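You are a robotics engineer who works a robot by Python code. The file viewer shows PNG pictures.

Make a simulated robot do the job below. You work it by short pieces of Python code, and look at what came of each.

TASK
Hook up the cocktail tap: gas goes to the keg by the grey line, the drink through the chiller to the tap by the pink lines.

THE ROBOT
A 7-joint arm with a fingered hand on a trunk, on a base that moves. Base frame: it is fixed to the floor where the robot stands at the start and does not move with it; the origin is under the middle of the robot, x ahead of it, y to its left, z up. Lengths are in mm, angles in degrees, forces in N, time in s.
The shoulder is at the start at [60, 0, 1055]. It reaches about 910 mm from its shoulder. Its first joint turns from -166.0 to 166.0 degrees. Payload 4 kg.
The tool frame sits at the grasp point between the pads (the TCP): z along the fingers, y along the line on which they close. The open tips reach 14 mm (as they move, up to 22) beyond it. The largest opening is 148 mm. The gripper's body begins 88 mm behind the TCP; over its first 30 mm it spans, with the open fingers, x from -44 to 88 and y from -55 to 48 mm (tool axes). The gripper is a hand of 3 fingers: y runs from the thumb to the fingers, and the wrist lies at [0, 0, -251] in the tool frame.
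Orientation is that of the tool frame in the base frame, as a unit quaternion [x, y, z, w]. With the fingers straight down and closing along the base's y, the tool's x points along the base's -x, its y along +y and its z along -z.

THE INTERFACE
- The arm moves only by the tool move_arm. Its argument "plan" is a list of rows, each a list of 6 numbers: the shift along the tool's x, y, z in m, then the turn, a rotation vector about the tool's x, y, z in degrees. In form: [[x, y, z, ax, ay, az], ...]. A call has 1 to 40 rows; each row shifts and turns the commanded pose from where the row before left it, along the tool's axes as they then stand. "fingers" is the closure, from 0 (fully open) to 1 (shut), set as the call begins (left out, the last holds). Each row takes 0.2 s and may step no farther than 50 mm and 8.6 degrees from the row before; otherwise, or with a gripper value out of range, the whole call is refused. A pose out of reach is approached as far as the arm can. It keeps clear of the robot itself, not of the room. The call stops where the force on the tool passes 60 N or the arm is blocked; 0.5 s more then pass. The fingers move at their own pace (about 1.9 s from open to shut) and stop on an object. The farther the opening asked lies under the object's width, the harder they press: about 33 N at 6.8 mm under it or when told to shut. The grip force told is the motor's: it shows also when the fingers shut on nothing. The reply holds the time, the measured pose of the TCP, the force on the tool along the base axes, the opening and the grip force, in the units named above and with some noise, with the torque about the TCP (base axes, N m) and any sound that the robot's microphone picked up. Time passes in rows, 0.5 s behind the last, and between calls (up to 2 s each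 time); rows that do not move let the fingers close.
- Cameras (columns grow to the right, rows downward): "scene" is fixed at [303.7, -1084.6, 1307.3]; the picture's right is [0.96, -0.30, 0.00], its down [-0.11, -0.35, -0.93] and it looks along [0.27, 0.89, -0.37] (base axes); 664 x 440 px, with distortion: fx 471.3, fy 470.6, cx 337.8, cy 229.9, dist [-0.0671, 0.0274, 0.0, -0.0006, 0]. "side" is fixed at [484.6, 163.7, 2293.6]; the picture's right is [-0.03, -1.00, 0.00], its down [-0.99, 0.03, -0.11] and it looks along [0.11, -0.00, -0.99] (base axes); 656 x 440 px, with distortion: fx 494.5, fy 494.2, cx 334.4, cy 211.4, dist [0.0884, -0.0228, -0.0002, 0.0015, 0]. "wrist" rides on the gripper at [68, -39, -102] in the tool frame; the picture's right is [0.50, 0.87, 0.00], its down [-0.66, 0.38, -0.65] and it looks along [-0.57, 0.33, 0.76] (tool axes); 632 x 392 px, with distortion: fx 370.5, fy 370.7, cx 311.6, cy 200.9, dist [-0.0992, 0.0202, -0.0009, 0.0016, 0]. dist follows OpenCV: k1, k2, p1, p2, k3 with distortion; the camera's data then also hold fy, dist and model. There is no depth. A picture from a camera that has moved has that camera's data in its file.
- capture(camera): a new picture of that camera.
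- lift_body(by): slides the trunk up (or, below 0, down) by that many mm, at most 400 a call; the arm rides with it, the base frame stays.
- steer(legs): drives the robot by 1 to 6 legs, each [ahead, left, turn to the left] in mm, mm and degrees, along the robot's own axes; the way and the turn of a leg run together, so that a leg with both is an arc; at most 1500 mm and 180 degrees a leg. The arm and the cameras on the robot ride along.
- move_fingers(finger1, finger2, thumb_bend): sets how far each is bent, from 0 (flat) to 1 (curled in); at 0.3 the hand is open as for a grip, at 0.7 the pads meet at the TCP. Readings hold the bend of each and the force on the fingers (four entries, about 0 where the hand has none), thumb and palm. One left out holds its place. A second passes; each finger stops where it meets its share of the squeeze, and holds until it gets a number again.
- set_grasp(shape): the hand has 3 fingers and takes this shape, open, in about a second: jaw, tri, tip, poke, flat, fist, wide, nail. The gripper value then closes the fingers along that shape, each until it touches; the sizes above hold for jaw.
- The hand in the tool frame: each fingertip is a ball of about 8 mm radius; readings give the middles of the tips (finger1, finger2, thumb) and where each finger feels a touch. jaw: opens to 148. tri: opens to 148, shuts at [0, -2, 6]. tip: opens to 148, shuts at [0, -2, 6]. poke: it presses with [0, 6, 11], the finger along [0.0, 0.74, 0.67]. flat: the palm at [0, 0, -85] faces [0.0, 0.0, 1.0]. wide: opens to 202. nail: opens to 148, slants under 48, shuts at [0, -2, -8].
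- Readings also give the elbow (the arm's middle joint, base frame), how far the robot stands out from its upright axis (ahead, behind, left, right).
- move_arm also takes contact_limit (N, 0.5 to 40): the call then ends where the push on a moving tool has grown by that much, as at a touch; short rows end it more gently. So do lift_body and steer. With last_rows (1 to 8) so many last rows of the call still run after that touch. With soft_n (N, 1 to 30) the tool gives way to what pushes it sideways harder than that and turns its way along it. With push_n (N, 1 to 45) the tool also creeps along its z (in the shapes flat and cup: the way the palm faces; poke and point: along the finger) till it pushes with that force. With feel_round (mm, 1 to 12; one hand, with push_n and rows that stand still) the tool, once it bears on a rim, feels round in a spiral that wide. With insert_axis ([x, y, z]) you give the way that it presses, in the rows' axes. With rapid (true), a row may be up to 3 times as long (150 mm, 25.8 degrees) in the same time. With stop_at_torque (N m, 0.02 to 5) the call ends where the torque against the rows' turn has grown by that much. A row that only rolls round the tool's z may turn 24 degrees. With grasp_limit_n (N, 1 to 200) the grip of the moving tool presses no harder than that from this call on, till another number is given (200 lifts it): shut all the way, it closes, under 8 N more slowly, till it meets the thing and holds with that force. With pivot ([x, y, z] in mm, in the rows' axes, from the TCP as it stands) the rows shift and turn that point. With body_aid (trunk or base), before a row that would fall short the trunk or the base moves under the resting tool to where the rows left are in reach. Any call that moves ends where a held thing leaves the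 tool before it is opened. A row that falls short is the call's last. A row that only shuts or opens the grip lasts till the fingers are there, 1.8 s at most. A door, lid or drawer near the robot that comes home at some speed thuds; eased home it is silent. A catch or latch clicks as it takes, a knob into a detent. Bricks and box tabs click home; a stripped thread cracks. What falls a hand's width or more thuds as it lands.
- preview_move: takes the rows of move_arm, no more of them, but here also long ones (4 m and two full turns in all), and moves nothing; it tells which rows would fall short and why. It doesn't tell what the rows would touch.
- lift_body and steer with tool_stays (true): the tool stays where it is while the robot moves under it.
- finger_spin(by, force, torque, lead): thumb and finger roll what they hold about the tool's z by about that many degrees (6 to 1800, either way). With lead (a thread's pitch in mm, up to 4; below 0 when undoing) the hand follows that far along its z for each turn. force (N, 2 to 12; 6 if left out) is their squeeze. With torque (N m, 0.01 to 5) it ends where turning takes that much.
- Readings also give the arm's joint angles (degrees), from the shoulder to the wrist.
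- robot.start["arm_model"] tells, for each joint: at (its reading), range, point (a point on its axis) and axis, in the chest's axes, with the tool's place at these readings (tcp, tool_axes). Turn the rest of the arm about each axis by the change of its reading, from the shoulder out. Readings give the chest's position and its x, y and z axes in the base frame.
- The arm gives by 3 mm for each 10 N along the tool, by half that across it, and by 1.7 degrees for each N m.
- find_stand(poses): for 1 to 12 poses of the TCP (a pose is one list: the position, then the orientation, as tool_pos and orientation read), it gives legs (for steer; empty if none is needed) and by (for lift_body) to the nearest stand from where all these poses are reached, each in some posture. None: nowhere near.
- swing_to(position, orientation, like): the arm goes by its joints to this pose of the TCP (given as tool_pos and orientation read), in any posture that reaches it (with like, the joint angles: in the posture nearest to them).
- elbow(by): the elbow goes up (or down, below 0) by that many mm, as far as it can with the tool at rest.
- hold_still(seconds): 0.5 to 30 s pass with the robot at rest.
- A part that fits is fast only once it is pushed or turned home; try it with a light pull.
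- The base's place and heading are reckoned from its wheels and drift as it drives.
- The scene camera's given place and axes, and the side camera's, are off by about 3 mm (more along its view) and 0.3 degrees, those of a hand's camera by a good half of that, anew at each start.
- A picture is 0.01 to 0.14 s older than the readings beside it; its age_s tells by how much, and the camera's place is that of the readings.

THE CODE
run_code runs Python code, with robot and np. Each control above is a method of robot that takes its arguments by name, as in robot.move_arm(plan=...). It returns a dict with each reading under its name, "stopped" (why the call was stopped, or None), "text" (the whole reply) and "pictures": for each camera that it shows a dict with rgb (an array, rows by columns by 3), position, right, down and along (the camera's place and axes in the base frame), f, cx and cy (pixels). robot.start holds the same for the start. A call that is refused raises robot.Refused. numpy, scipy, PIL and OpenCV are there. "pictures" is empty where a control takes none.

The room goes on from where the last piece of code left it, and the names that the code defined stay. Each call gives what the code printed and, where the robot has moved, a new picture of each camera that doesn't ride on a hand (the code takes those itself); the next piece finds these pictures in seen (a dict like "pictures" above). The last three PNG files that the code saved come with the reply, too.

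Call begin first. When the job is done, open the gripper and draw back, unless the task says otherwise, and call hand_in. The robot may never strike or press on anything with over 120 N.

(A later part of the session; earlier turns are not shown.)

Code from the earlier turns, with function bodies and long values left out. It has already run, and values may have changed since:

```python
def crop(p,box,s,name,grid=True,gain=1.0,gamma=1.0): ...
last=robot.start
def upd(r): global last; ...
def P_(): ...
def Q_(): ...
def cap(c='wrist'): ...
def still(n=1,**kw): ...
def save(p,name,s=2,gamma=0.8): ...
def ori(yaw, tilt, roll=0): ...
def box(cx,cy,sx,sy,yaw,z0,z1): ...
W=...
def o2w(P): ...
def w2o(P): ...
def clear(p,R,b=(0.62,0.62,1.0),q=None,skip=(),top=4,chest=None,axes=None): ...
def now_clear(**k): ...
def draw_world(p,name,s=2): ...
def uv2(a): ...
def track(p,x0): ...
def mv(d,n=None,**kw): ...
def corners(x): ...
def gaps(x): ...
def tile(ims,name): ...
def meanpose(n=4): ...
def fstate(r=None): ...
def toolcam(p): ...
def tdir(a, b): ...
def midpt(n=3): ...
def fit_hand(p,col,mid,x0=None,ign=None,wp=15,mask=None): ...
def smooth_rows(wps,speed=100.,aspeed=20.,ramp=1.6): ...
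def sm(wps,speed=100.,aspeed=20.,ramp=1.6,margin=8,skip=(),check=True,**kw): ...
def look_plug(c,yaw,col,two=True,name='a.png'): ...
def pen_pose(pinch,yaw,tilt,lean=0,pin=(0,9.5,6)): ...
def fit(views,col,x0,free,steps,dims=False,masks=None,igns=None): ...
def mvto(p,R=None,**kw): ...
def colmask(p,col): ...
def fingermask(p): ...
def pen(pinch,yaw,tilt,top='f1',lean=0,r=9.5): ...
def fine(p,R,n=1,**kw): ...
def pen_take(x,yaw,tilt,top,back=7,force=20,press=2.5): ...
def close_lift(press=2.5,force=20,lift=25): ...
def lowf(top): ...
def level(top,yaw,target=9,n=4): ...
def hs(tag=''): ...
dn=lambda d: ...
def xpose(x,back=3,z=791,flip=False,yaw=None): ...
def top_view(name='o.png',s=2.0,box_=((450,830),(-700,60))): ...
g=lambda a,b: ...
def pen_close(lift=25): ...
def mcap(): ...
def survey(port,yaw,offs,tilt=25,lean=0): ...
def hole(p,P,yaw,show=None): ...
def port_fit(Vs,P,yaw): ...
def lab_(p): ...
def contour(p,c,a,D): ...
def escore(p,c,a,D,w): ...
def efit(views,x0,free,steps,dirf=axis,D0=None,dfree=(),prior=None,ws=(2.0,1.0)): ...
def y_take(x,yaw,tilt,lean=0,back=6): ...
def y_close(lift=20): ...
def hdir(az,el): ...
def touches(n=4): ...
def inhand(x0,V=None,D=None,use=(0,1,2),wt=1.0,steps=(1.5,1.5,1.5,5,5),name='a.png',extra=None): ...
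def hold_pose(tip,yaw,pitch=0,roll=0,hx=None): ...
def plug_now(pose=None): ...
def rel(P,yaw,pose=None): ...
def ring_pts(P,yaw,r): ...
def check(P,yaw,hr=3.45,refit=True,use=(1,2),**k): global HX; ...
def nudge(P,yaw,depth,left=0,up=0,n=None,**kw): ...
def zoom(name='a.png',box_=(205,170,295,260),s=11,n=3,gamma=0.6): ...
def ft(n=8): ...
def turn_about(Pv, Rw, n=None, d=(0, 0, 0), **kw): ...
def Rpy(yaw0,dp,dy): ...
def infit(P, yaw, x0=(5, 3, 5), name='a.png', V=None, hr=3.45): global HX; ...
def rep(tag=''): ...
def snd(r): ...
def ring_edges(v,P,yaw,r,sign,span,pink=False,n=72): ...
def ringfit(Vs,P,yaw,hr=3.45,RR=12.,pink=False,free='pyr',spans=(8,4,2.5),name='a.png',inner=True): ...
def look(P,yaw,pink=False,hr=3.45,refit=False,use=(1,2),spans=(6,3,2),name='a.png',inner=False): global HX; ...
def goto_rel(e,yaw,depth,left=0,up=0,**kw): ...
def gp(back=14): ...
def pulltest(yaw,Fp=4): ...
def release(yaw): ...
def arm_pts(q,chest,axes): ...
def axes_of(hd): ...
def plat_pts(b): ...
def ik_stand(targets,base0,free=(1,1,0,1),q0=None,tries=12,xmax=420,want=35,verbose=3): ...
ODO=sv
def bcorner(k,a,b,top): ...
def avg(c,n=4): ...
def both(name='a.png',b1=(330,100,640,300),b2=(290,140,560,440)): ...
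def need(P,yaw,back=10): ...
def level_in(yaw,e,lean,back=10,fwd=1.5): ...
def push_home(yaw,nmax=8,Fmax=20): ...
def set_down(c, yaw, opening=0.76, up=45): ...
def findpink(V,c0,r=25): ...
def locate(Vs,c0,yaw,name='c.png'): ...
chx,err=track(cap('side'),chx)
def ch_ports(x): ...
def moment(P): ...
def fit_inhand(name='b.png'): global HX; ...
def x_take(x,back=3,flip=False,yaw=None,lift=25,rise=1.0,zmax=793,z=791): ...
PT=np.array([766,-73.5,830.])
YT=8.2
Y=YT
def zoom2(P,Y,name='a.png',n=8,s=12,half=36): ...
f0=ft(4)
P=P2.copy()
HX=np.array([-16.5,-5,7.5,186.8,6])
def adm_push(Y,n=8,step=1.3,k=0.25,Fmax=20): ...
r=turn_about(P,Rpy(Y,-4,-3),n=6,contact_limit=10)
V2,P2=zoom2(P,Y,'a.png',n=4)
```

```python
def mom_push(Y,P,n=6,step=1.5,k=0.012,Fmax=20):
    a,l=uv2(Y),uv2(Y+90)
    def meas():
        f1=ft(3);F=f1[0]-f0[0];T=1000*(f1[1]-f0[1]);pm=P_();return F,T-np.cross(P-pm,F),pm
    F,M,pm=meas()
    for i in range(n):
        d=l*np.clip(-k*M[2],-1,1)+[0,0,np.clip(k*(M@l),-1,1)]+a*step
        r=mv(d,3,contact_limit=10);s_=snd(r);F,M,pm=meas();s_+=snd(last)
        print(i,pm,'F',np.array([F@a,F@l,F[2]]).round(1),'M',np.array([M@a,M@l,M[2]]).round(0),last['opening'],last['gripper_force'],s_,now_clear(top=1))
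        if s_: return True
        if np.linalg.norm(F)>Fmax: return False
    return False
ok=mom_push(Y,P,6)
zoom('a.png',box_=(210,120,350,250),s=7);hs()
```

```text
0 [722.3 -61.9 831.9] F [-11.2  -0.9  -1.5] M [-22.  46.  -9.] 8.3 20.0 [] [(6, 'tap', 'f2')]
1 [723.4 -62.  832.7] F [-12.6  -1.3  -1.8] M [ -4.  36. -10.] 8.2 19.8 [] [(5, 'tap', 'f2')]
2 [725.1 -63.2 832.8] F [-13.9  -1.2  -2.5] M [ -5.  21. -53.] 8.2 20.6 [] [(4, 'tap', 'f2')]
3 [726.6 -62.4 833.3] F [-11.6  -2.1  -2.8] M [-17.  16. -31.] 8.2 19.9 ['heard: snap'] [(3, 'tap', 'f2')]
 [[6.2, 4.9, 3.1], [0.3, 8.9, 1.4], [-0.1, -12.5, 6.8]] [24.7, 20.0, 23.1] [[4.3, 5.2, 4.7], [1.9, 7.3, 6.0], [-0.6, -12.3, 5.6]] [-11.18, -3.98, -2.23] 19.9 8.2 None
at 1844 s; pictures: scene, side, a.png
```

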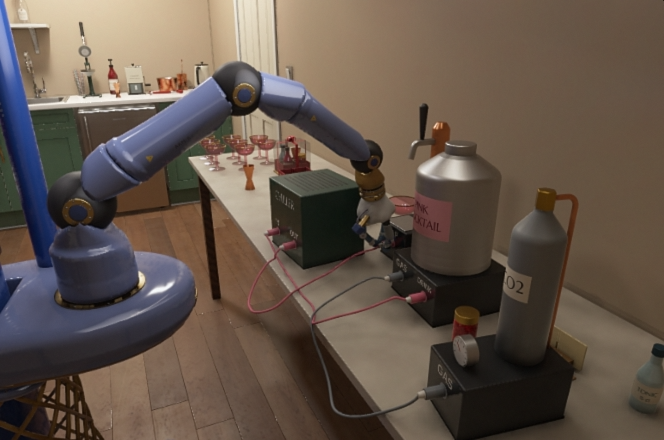

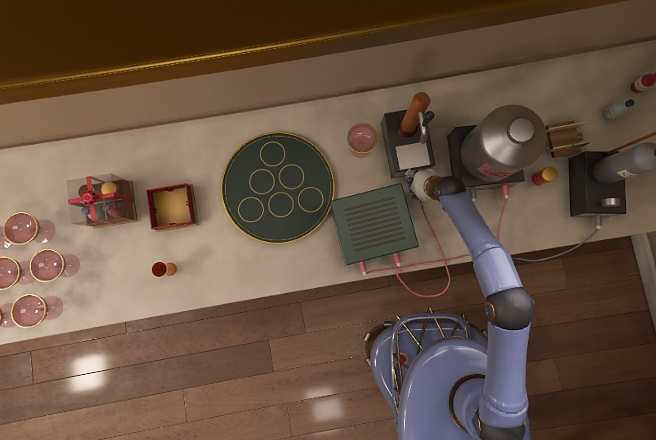

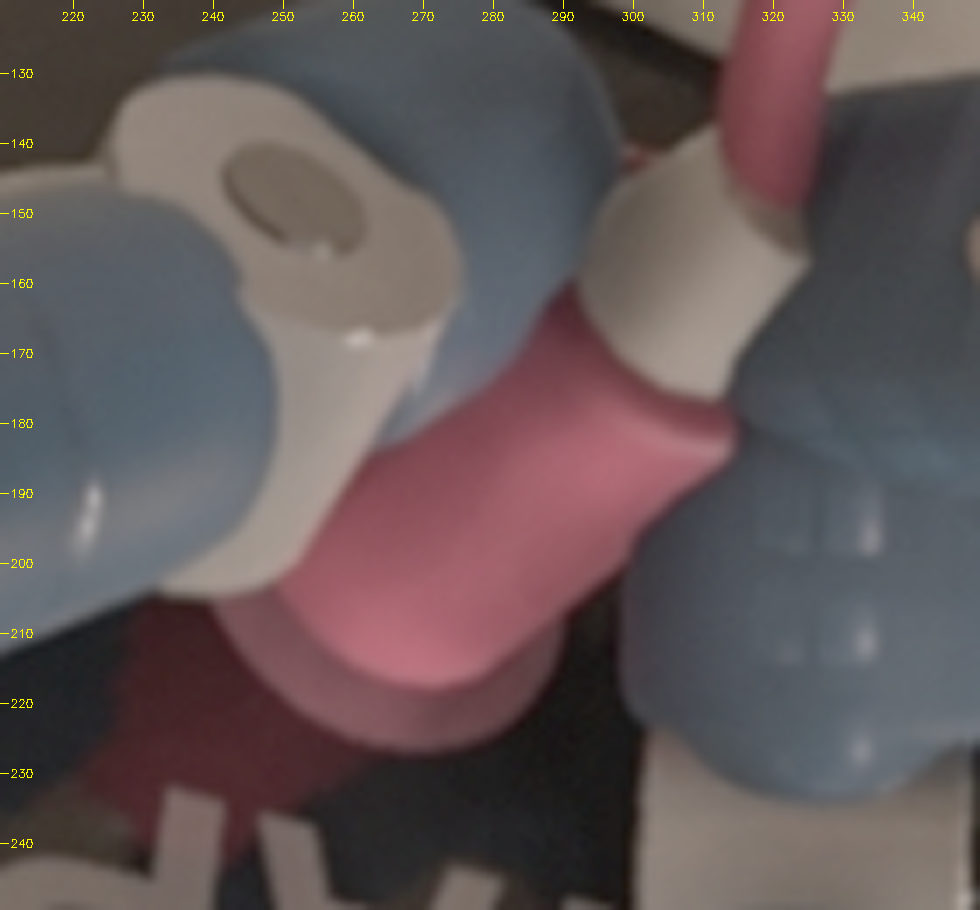

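```python
print(pulltest(Y,3.5));hs()
zoom('a.png',box_=(210,120,350,250),s=7);
```

```text
home [] [-14.0, -3.6, -1.9]
   [727.9 -61.2 832.3] [-10.82  -3.45  -1.85] []
   [727.6 -61.3 832.5] [-4.57 -2.25 -2.3 ] []
   [727.3 -60.9 834.2] [-3.37 -2.3  -2.7 ] []
   [726.9 -60.9 834.2] [ 1.43 -1.3  -1.5 ] []
   [726.5 -60.8 833.3] [ 5.33 -0.7  -1.  ] []
True
 [[5.2, 4.2, 3.1], [-1.1, 8.3, 0.6], [-0.1, -12.5, 6.8]] [0.0, 0.1, 22.5] [None, None, [-0.2, -11.5, 5.5]] None 19.7 8.4 None
at 1851 s; pictures: scene, side, a.png
```

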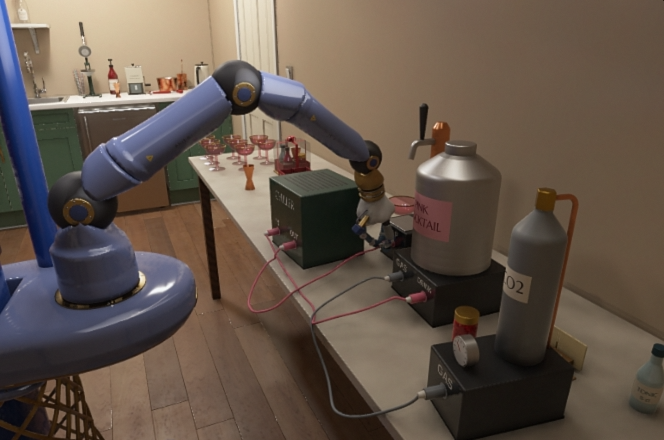

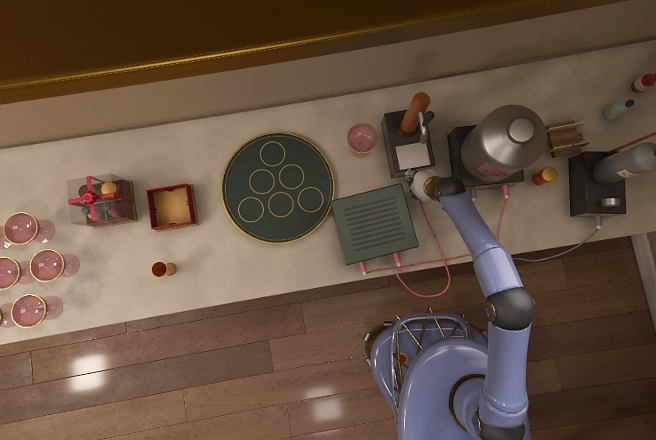

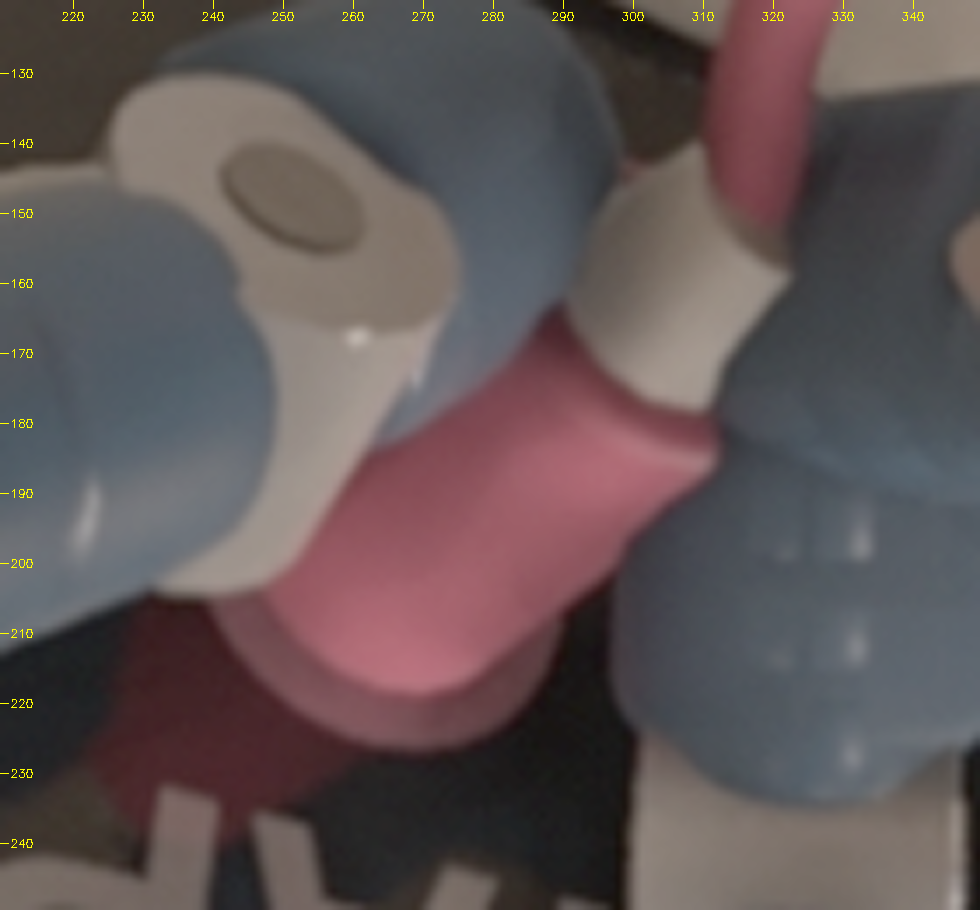

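```python
release(Y);print(now_clear())
r=mv(-uv2(Y)*8+[0,-6,40],10,contact_limit=4);print(r['stopped'],now_clear())
V=avg('wrist',3);save(V,'b.png')
r=mv([-20,-20,110],12,contact_limit=4);print(r['stopped'],now_clear())
W['plugT']=box(*(PT-uv2(YT)*19.5)[:2],39,18,YT,821,839)
both('a.png',b1=(300,130,540,330),b2=(220,100,460,340));
```

```text
back None [723.1 -59.6 832.7] F [0.05 0.33 0.27] T [ 3.  7. 15.]
 [[14.4, 7.5, 4.5], [-13.1, 9.0, 5.5], [0.1, -18.4, 5.8]] [0.0, 1.0, 1.0] [None, [-13.9, 4.0, 6.7], [-1.8, -12.7, 4.3]] [-0.2, 0.07, 0.91] 0.5 20.1 None
back None [713.2 -61.5 832.4] F [-0.25  0.1   0.03] T [-10.  -3.  15.]
 [[20.1, 11.5, 6.0], [-20.6, 12.5, 5.7], [0.7, -23.3, 5.7]] [0.0, 0.1, 0.1] None [0.15, 0.68, -0.07] 0.1 30.5 None
[(6, 'tap', 'f2'), (23, 'chiller', 'palm'), (33, 'table', 'f1tip'), (61, 'kegbase', 'th')]
None [(23, 'tap', 'f2tip'), (29, 'chiller', 'palm'), (63, 'kegbase', 'th'), (74, 'table', 'f1tip')]
None [(56, 'chiller', 'f1'), (66, 'spout', 'f2'), (71, 'keg', 'th'), (85, 'keg2', 'th')]
at 1865 s; pictures: scene, side, b.png, a.png
```

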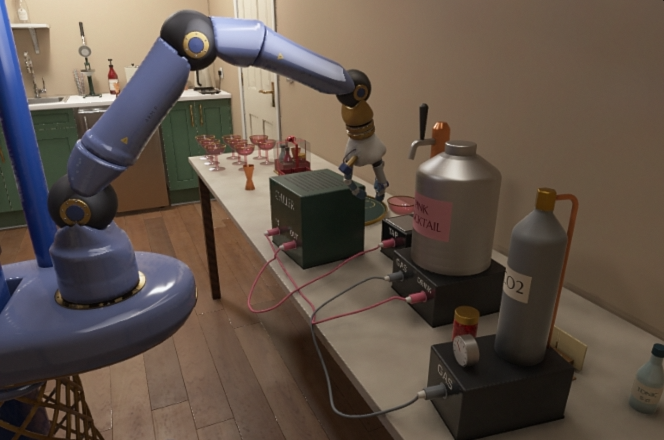

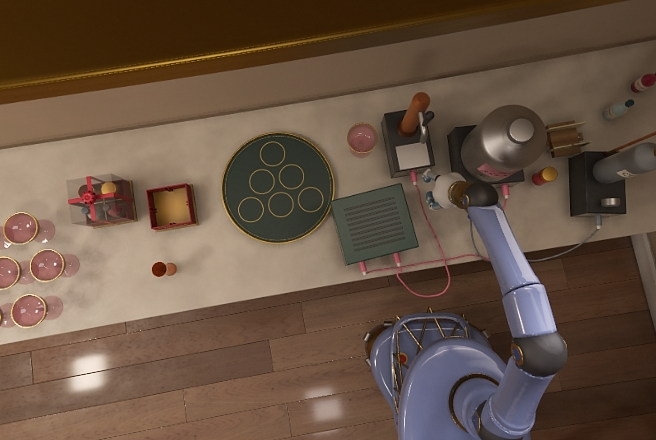

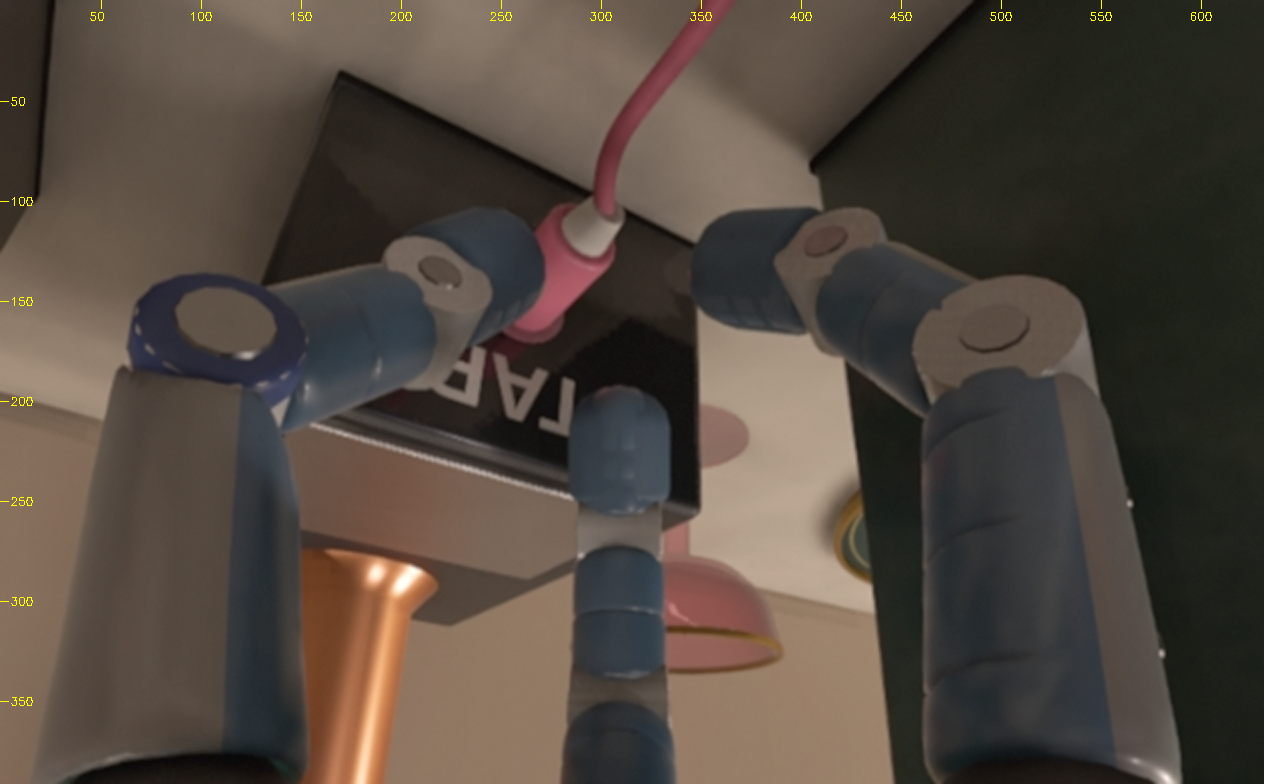

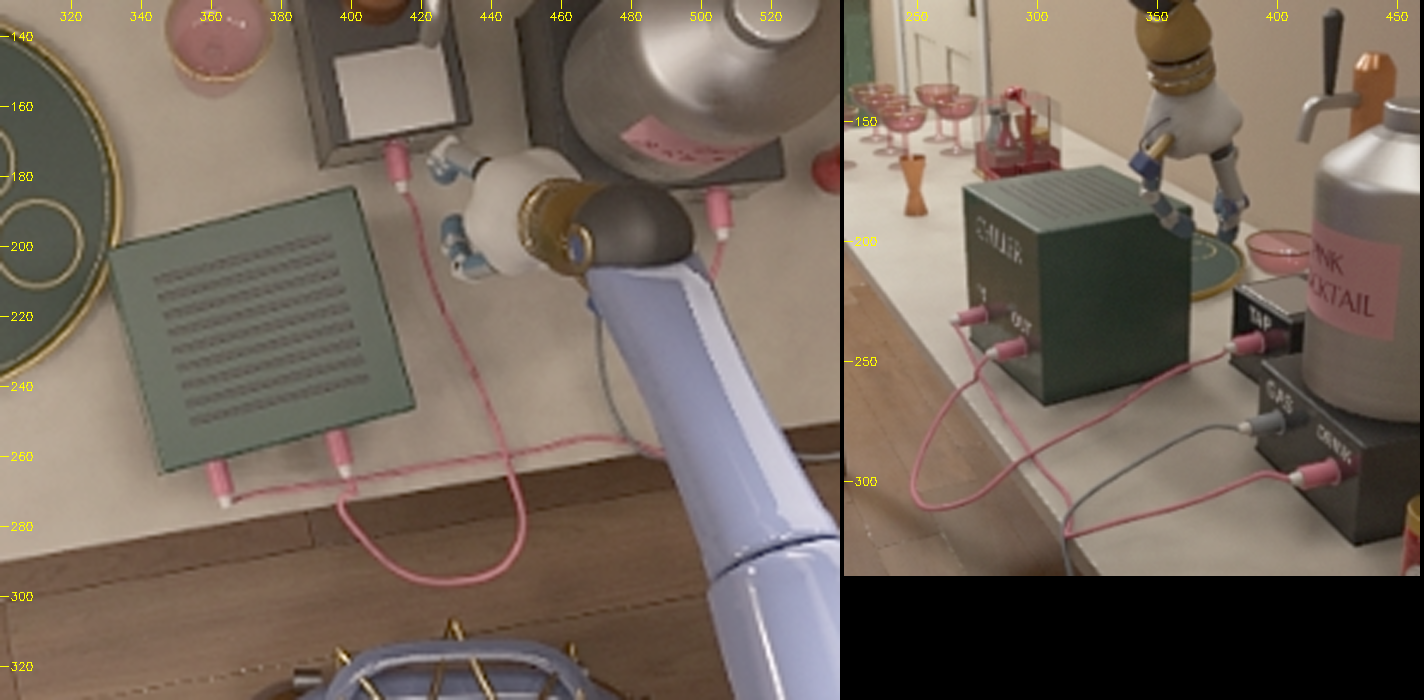

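```python
r=sm([(np.array([560,-150,1080.]),ori(150,0,0)),(np.array([480,-190,1100.]),ori(90,0,0))],speed=80,aspeed=30)
sd=avg('side',3);chx,err=track(sd,chx);print(chx,err,gaps(chx),corners(chx))
ODs=ODO[0].copy();ODO[0]=np.zeros(3)
for roll in (-90,-30,0,30,90,150):
    R=ori(-86,68,roll)
    print(roll,clear(np.array([595,185,848.]),R,b=(0.72,0.72,1.0),top=4))
for roll in (0,90):
    R=ori(-86,68,roll);print('roll',roll)
    Wc=W.pop('chiller')
    o=ik_stand([(np.array([595,190,848.]),R),(np.array([602,60,848.]),R)],[80,250,0,1060],free=(1,1,0,0),tries=5,xmax=150)
    W['chiller']=Wc
ODO[0]=ODs
```

```text
at [ 482.  -189.9 1102.7] q [-3.1, 3.3, -2.6, 98.1, 0.2, 78.5, 1.5] path [(62, 'chiller', 'f1tip', 0.12), (78, 'spout', 'f2', 0.12)] now [(172, 'chiller', 'f1tip'), (206, 'keg', 'f2')]
[599.5   56.63  12.54] 1.07 {'tray': 1, 'tap': 50, 'kegbase': 181, 'edge': 54} {'BL': array([664.5, 172. ]), 'BR': array([707.28, -20.3 ]), 'FL': array([491.72, 133.57]), 'FR': array([534.5 , -58.73])}
-90 [(17, 'chiller', 'f1tip'), (25, 'tray', 'th'), (49, 'table', 'th'), (120, 'plugI', 'f2')]
-30 [(16, 'chiller', 'f1tip'), (34, 'tray', 'palm'), (54, 'table', 'f2'), (121, 'plugI', 'f2tip')]
0 [(17, 'chiller', 'f1tip'), (23, 'tray', 'f2'), (40, 'table', 'f2'), (121, 'plugI', 'f1tip')]
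30 [(11, 'tray', 'f2'), (18, 'chiller', 'f1tip'), (35, 'table', 'f2'), (120, 'plugI', 'f1')]
90 [(18, 'chiller', 'f2tip'), (24, 'tray', 'thtip'), (48, 'table', 'thtip'), (121, 'plugI', 'f1tip')]
150 [(11, 'tray', 'f1'), (17, 'chiller', 'f2tip'), (35, 'table', 'f1'), (124, 'plugI', 'f1tip')]
roll 0
(0.0, array([  73.,  255.,    0., 1060.]), array([[ -45.,   62.,  -32.,   98.,  -41.,   59., -130.],
       [ -35.,   64.,  -40.,  103.,  -50.,   44., -129.]]), 0.0, (93, 'tray'), (123, 'table'), array([ 370.,  460., 1188.]))
(0.1, array([  90.,  409.,    0., 1060.]), array([[-55.,  99., -77., 109.,  40.,  32., 162.],
       [-35.,  95., -75., 103.,  41.,  18., 153.]]), 0.0, (66, 'jigger'), (88, 'table'), array([ 367.,  662., 1001.]))
(0.4, array([ 125.,  534.,    0., 1060.]), array([[ -26.,   70.,  -52.,  113.,  -73.,   21., -109.],
       [ -17.,   95.,  -75.,   99.,  -97.,   -9.,  -74.]]), 0.0, (93, 'tray'), (45, 'table'), array([ 488.,  652., 1154.]))
roll 90
(0.0, array([  76.,  257.,    0., 1060.]), array([[-10.,  57.,  14.,  98., -74.,  86., -22.],
       [  1.,  55.,   7., 103., -85.,  74., -23.]]), 0.0, (93, 'tray'), (121, 'table'), array([ 432.,  318., 1213.]))
(7091.8, array([ 170.,  284.,    0., 1060.]), array([[ -35.,   51.,  -15.,  120.,  119.,  -62.,  164.],
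       [  33.,   68., -139.,  252., -114.,  -97.,  158.]]), 0.0, (93, 'tray'), (36, 'table'), array([ 466.,  439., 1247.]))
at 1871 s; pictures: scene, side
```

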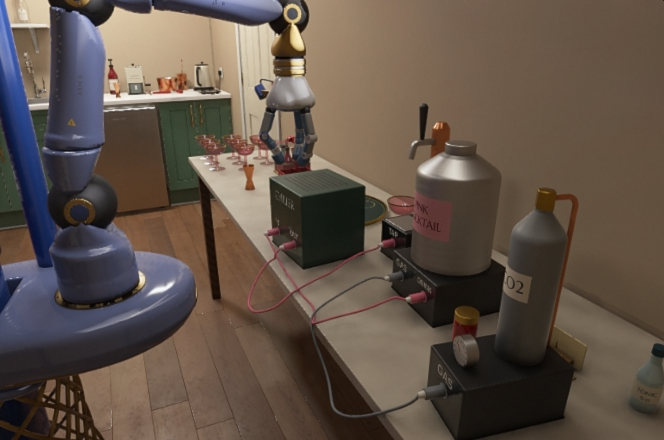

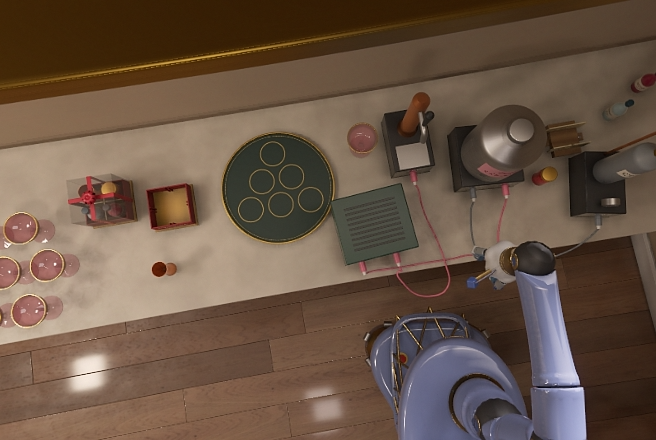

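```python
r=upd(robot.steer(legs=[[20,470,0]]));print(r['stopped'],r['robot x, y, heading'],P_())
still(6,fingers=1.0,grasp_limit_n=200);print(last['bend'],last['fingertips'],last['gripper_force'])
Rp=ori(-86,68,90)
r=sm([(np.array([520,280,1060.]),ori(-86,15,140)),(np.array([560,260,980.]),ori(-86,55,100)),(w2o([595,215,930.]),Rp)],speed=80,aspeed=25)
V=mcap();draw_world(V,'b.png')
```

```text
None [48.4, 275.9, 1.3] [ 490.8  290.6 1102.9]
[0.71, 0.71, 0.7] [[4.6, 3.7, 5.3], [-3.3, 4.5, 5.9], [0.2, -3.8, 4.7]] 33.2
at [583.4 228.4 929.2] q [-21.7, 45.5, -1.3, 97.0, -62.2, 82.2, -35.8] path [(41, 'chiller', 'thtip', 3.0), (111, 'tray', 'f2', 3.0)] now [(40, 'chiller', 'thtip'), (111, 'tray', 'f2')]
at 1884 s; pictures: scene, side, b.png
```

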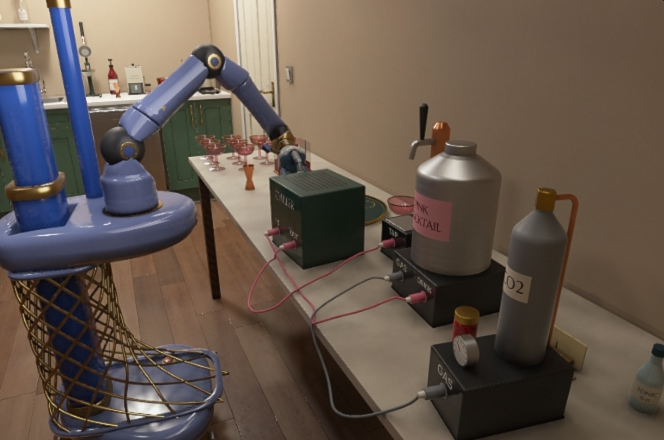

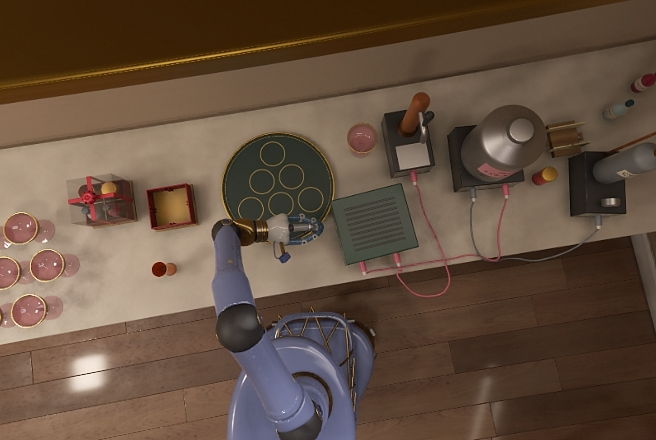

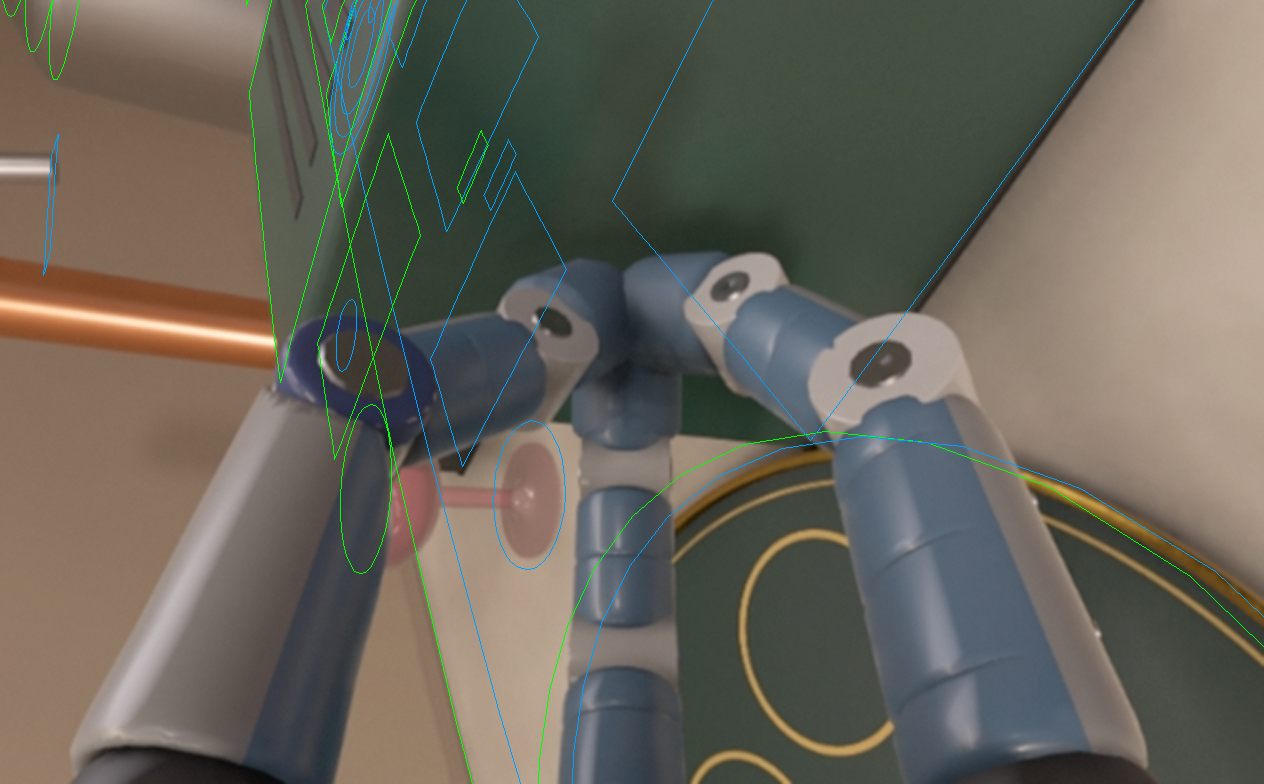

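```python
for k in ('plugI','plugO'): W.pop(k,None)
r=sm([(w2o([590,200,852.]),Rp)],speed=60)
f0=ft(4)
r=mv(uv2(-86)*45,12,contact_limit=6);print(r['stopped'],o2w(P_()),r['force'])
def push_step(theta,L=12):
    global chx
    r=mv(uv2(theta)*L,int(L/2));F=np.array(r['force'])
    chx,err=track(cap('side'),chx);q=o2w(P_())+Q_().apply([0,0,10])
    phi=np.degrees(np.arctan2(*(chx[:2]-q[:2])[::-1]))
    print(r['stopped'],snd(r),'q',q,'F',F,'chx',chx,err,'phi',round(phi,1),'dist',round(float(np.linalg.norm(chx[:2]-[625,-71])),1));return phi
for i in range(4): phi=push_step(-82)
both('a.png',b1=(300,130,540,330),b2=(220,100,460,340));
```

```text
at [578.2 213.9 852.1] q [-21.0, 54.5, -2.3, 96.8, -63.7, 76.9, -28.9] path [(27, 'chiller', 'thtip', 1.0), (33, 'tray', 'f2', 1.0)] now [(27, 'chiller', 'thtip'), (33, 'tray', 'f2')]
stopped in row 9: the force on the tool changed by as much as was asked; the commanded pose now lies on the row's line, as far along as the tool got [591.32 177.16 851.7 ] [0.3, 2.3, 0.8]
None [] q [593.68 167.82 847.83] F [-4.5 21.8  1.8] chx [599.46  57.01  12.71] 1.1 phi -87.0 dist 130.5
None [] q [595.16 159.24 850.79] F [-2.3 30.4  2. ] chx [600.23  50.82  11.9 ] 1.09 phi -87.3 dist 124.3
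None [] q [598.23 146.35 849.17] F [-0.7 30.   1.2] chx [600.97  37.29  11.13] 1.1 phi -88.6 dist 110.9
None [] q [599.13 135.15 850.47] F [ 0.1 28.3 -0.8] chx [600.97  28.96  10.68] 1.15 phi -89.0 dist 102.8
at 1897 s; pictures: scene, side, a.png
```

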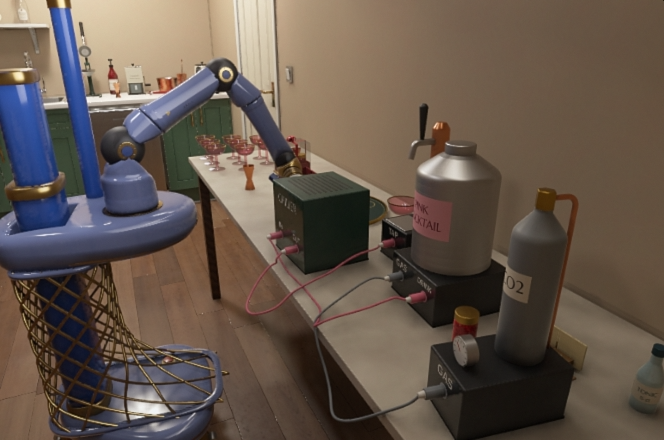

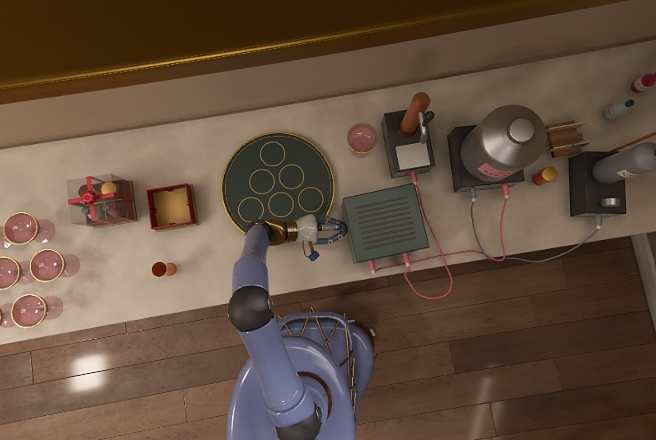

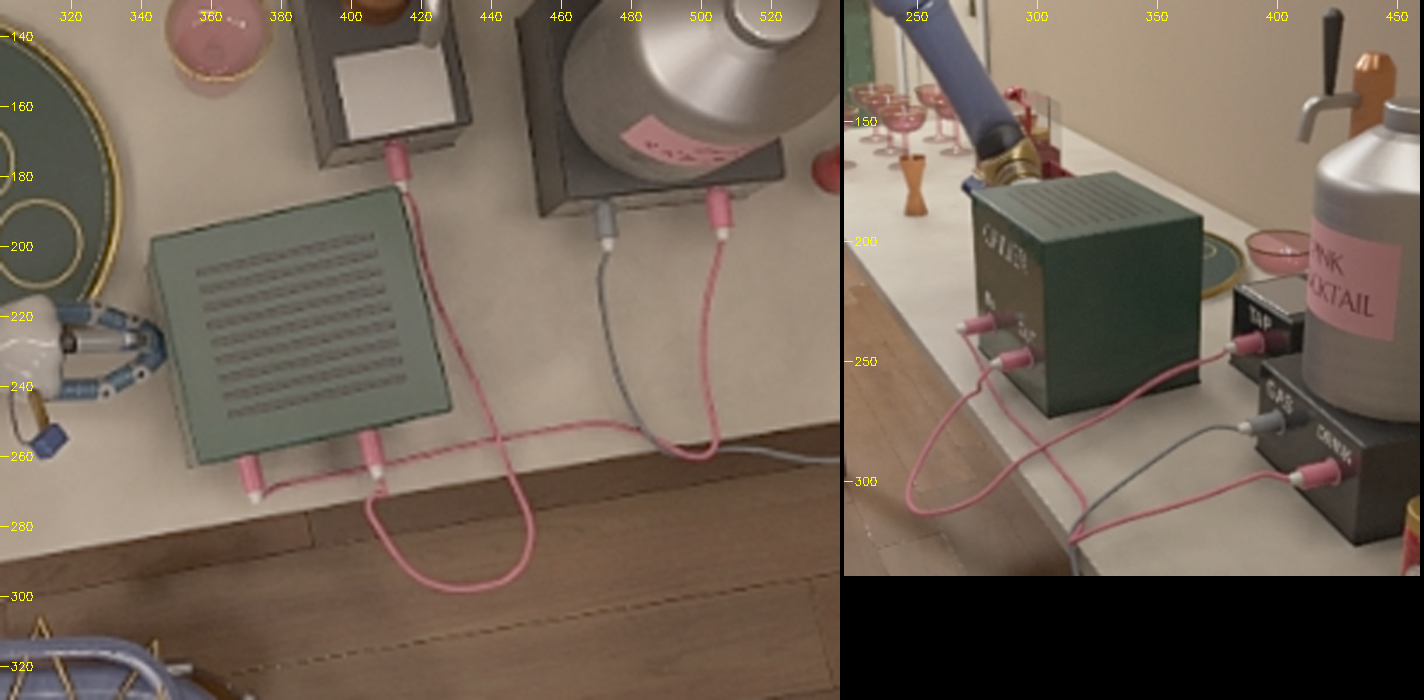

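```python
for i in range(3): phi=push_step(-87)
print(corners(chx))
sd=avg('side',3);sc=avg('scene',3)
tile([crop(sd,(340,140,530,320),4.5,None,gamma=0.7),crop(sc,(235,160,440,350),4.3,None,gamma=0.7)],'a.png')
```

```text
None [] q [598.22 122.65 850.17] F [ 1.  28.  -0.2] chx [601.32  15.85   9.9 ] 1.16 phi -88.3 dist 90.0
None [] q [599.79 111.95 850.27] F [-1.3 29.1 -0.9] chx [602.     5.14   9.79] 1.28 phi -88.8 dist 79.5
None [] q [600.79  98.96 852.14] F [-1.1 26.7 -4.1] chx [602.81  -8.05   9.99] 1.28 phi -88.9 dist 66.8
{'BL': array([672.88, 104.31]), 'BR': array([707.05, -89.71]), 'FL': array([498.57,  73.61]), 'FR': array([ 532.73, -120.4 ])}
at 1902 s; pictures: scene, side, a.png
```

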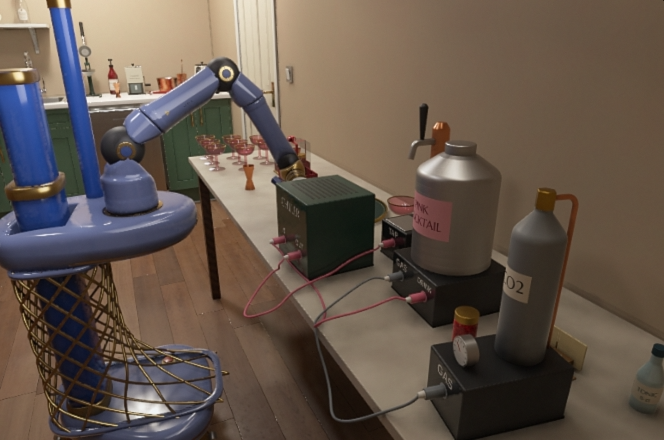

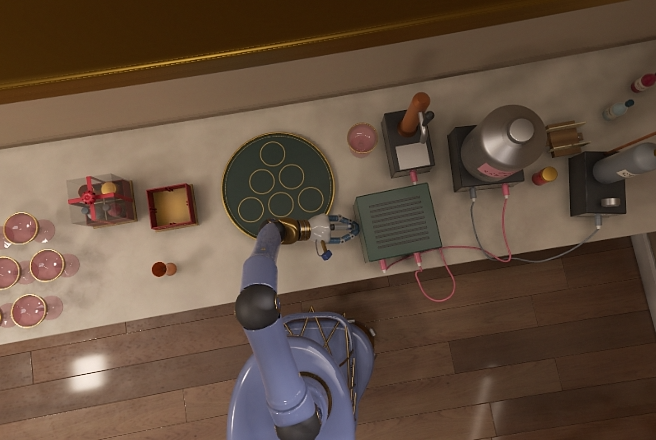

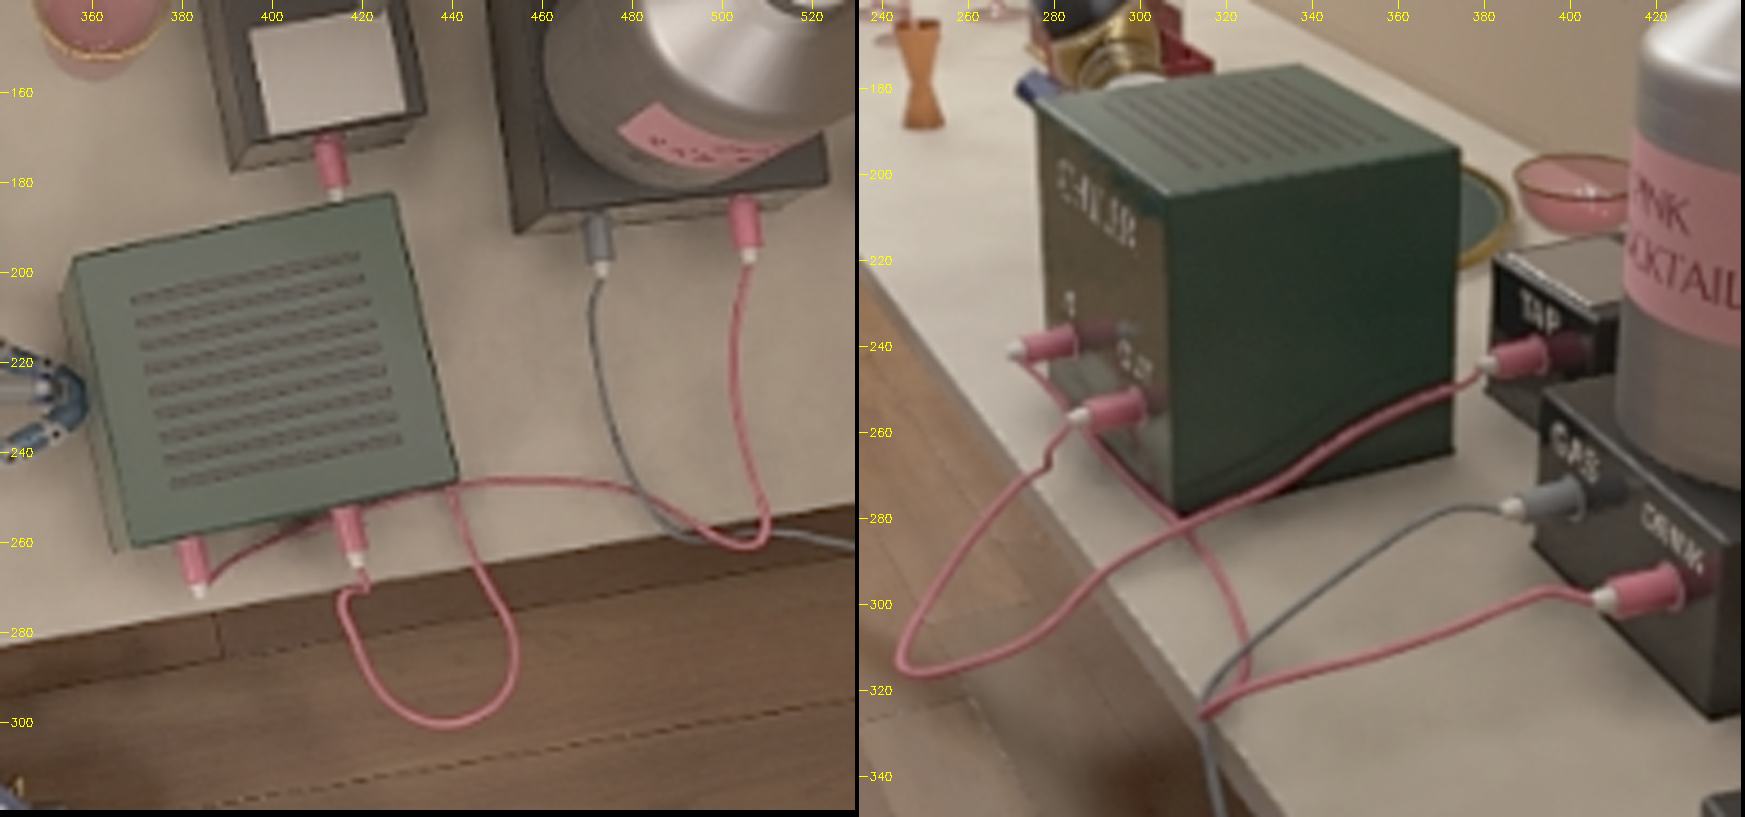

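```python
for i in range(2): phi=push_step(-87)
print(corners(chx))
sd=avg('side',3);sc=avg('scene',3)
tile([crop(sd,(340,140,530,320),4.5,None,gamma=0.7),crop(sc,(235,160,440,350),4.3,None,gamma=0.7)],'a.png')
```

```text
None [] q [601.64  87.75 850.34] F [-2.9 26.5 -3. ] chx [603.66 -16.7    9.42] 1.34 phi -88.9 dist 58.3
None [] q [601.84  75.35 851.64] F [-3.5 27.5 -3.2] chx [605.36 -30.88  10.71] 1.27 phi -88.1 dist 44.7
{'BL': array([674.  ,  82.35]), 'BR': array([ 710.63, -111.21]), 'FL': array([500.09,  49.45]), 'FR': array([ 536.71, -144.12])}
at 1905 s; pictures: scene, side, a.png
```

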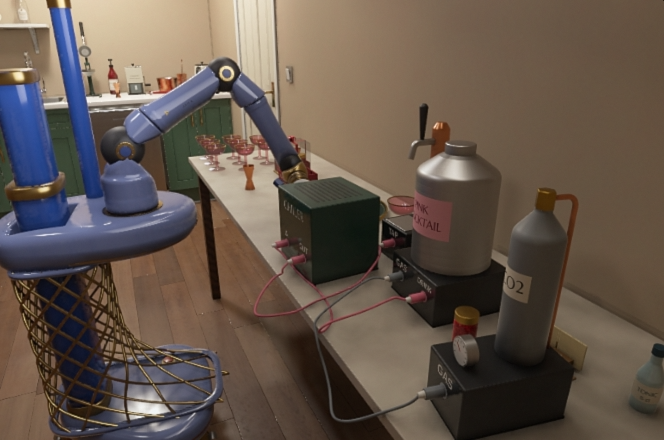

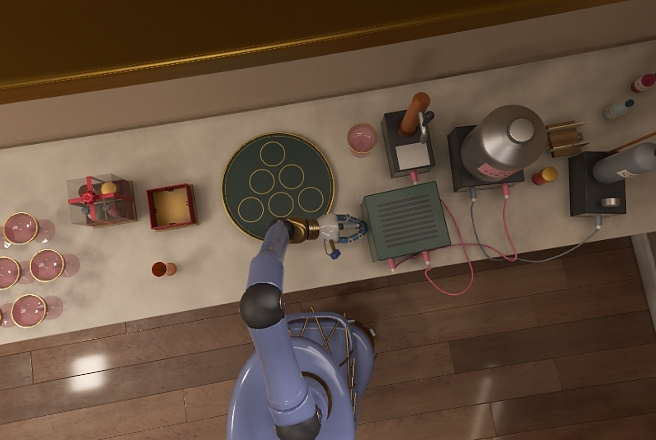

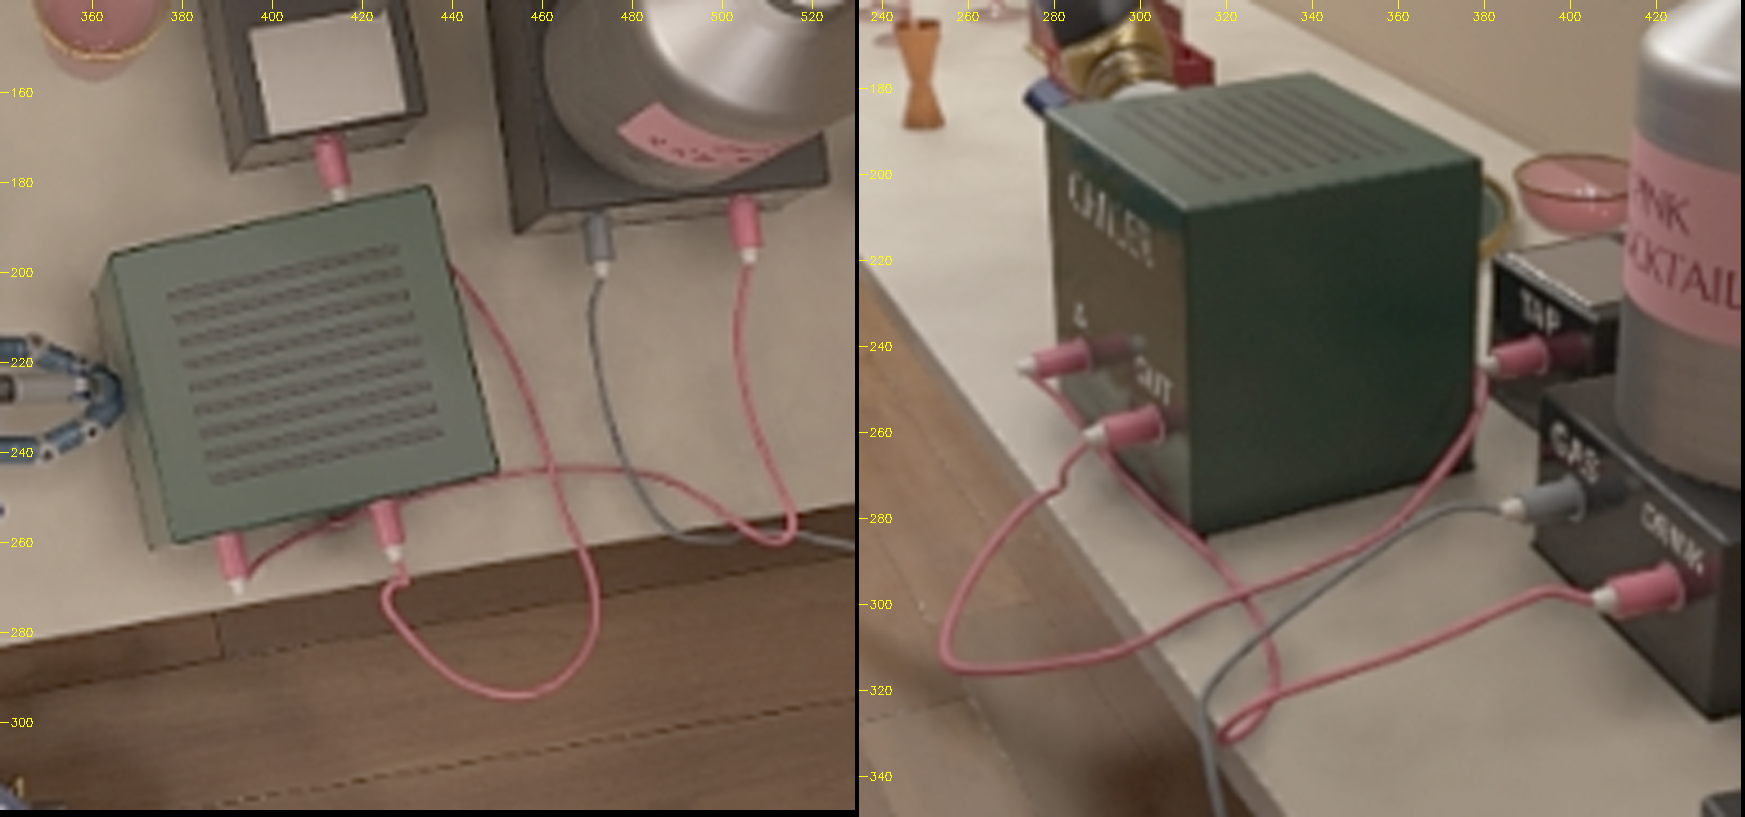

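```python
for i in range(2): phi=push_step(-83,8)
r=mv(uv2(94)*25,6)
sd=avg('side',4);sc=avg('scene',3)
chx,err=track(sd,chx);print(chx,err,np.linalg.norm(chx[:2]-[625,-71]),corners(chx))
tile([crop(sd,(340,140,530,320),4.5,None,gamma=0.7),crop(sc,(235,160,440,350),4.3,None,gamma=0.7)],'a.png')
```

```text
None [] q [602.73  67.15 850.14] F [-2.6 27.  -3. ] chx [606.17 -38.68  10.64] 1.26 phi -88.1 dist 37.4
None [] q [604.42  58.25 851.54] F [-1.7 27.8 -2.7] chx [607.03 -47.74  10.66] 1.22 phi -88.6 dist 29.4
[607.04 -47.69  10.67] 1.22 29.430071722734994 {'BL': array([675.77,  65.5 ]), 'BR': array([ 712.25, -128.09]), 'FL': array([501.83,  32.72]), 'FR': array([ 538.31, -160.87])}
at 1914 s; pictures: scene, side, a.png
```

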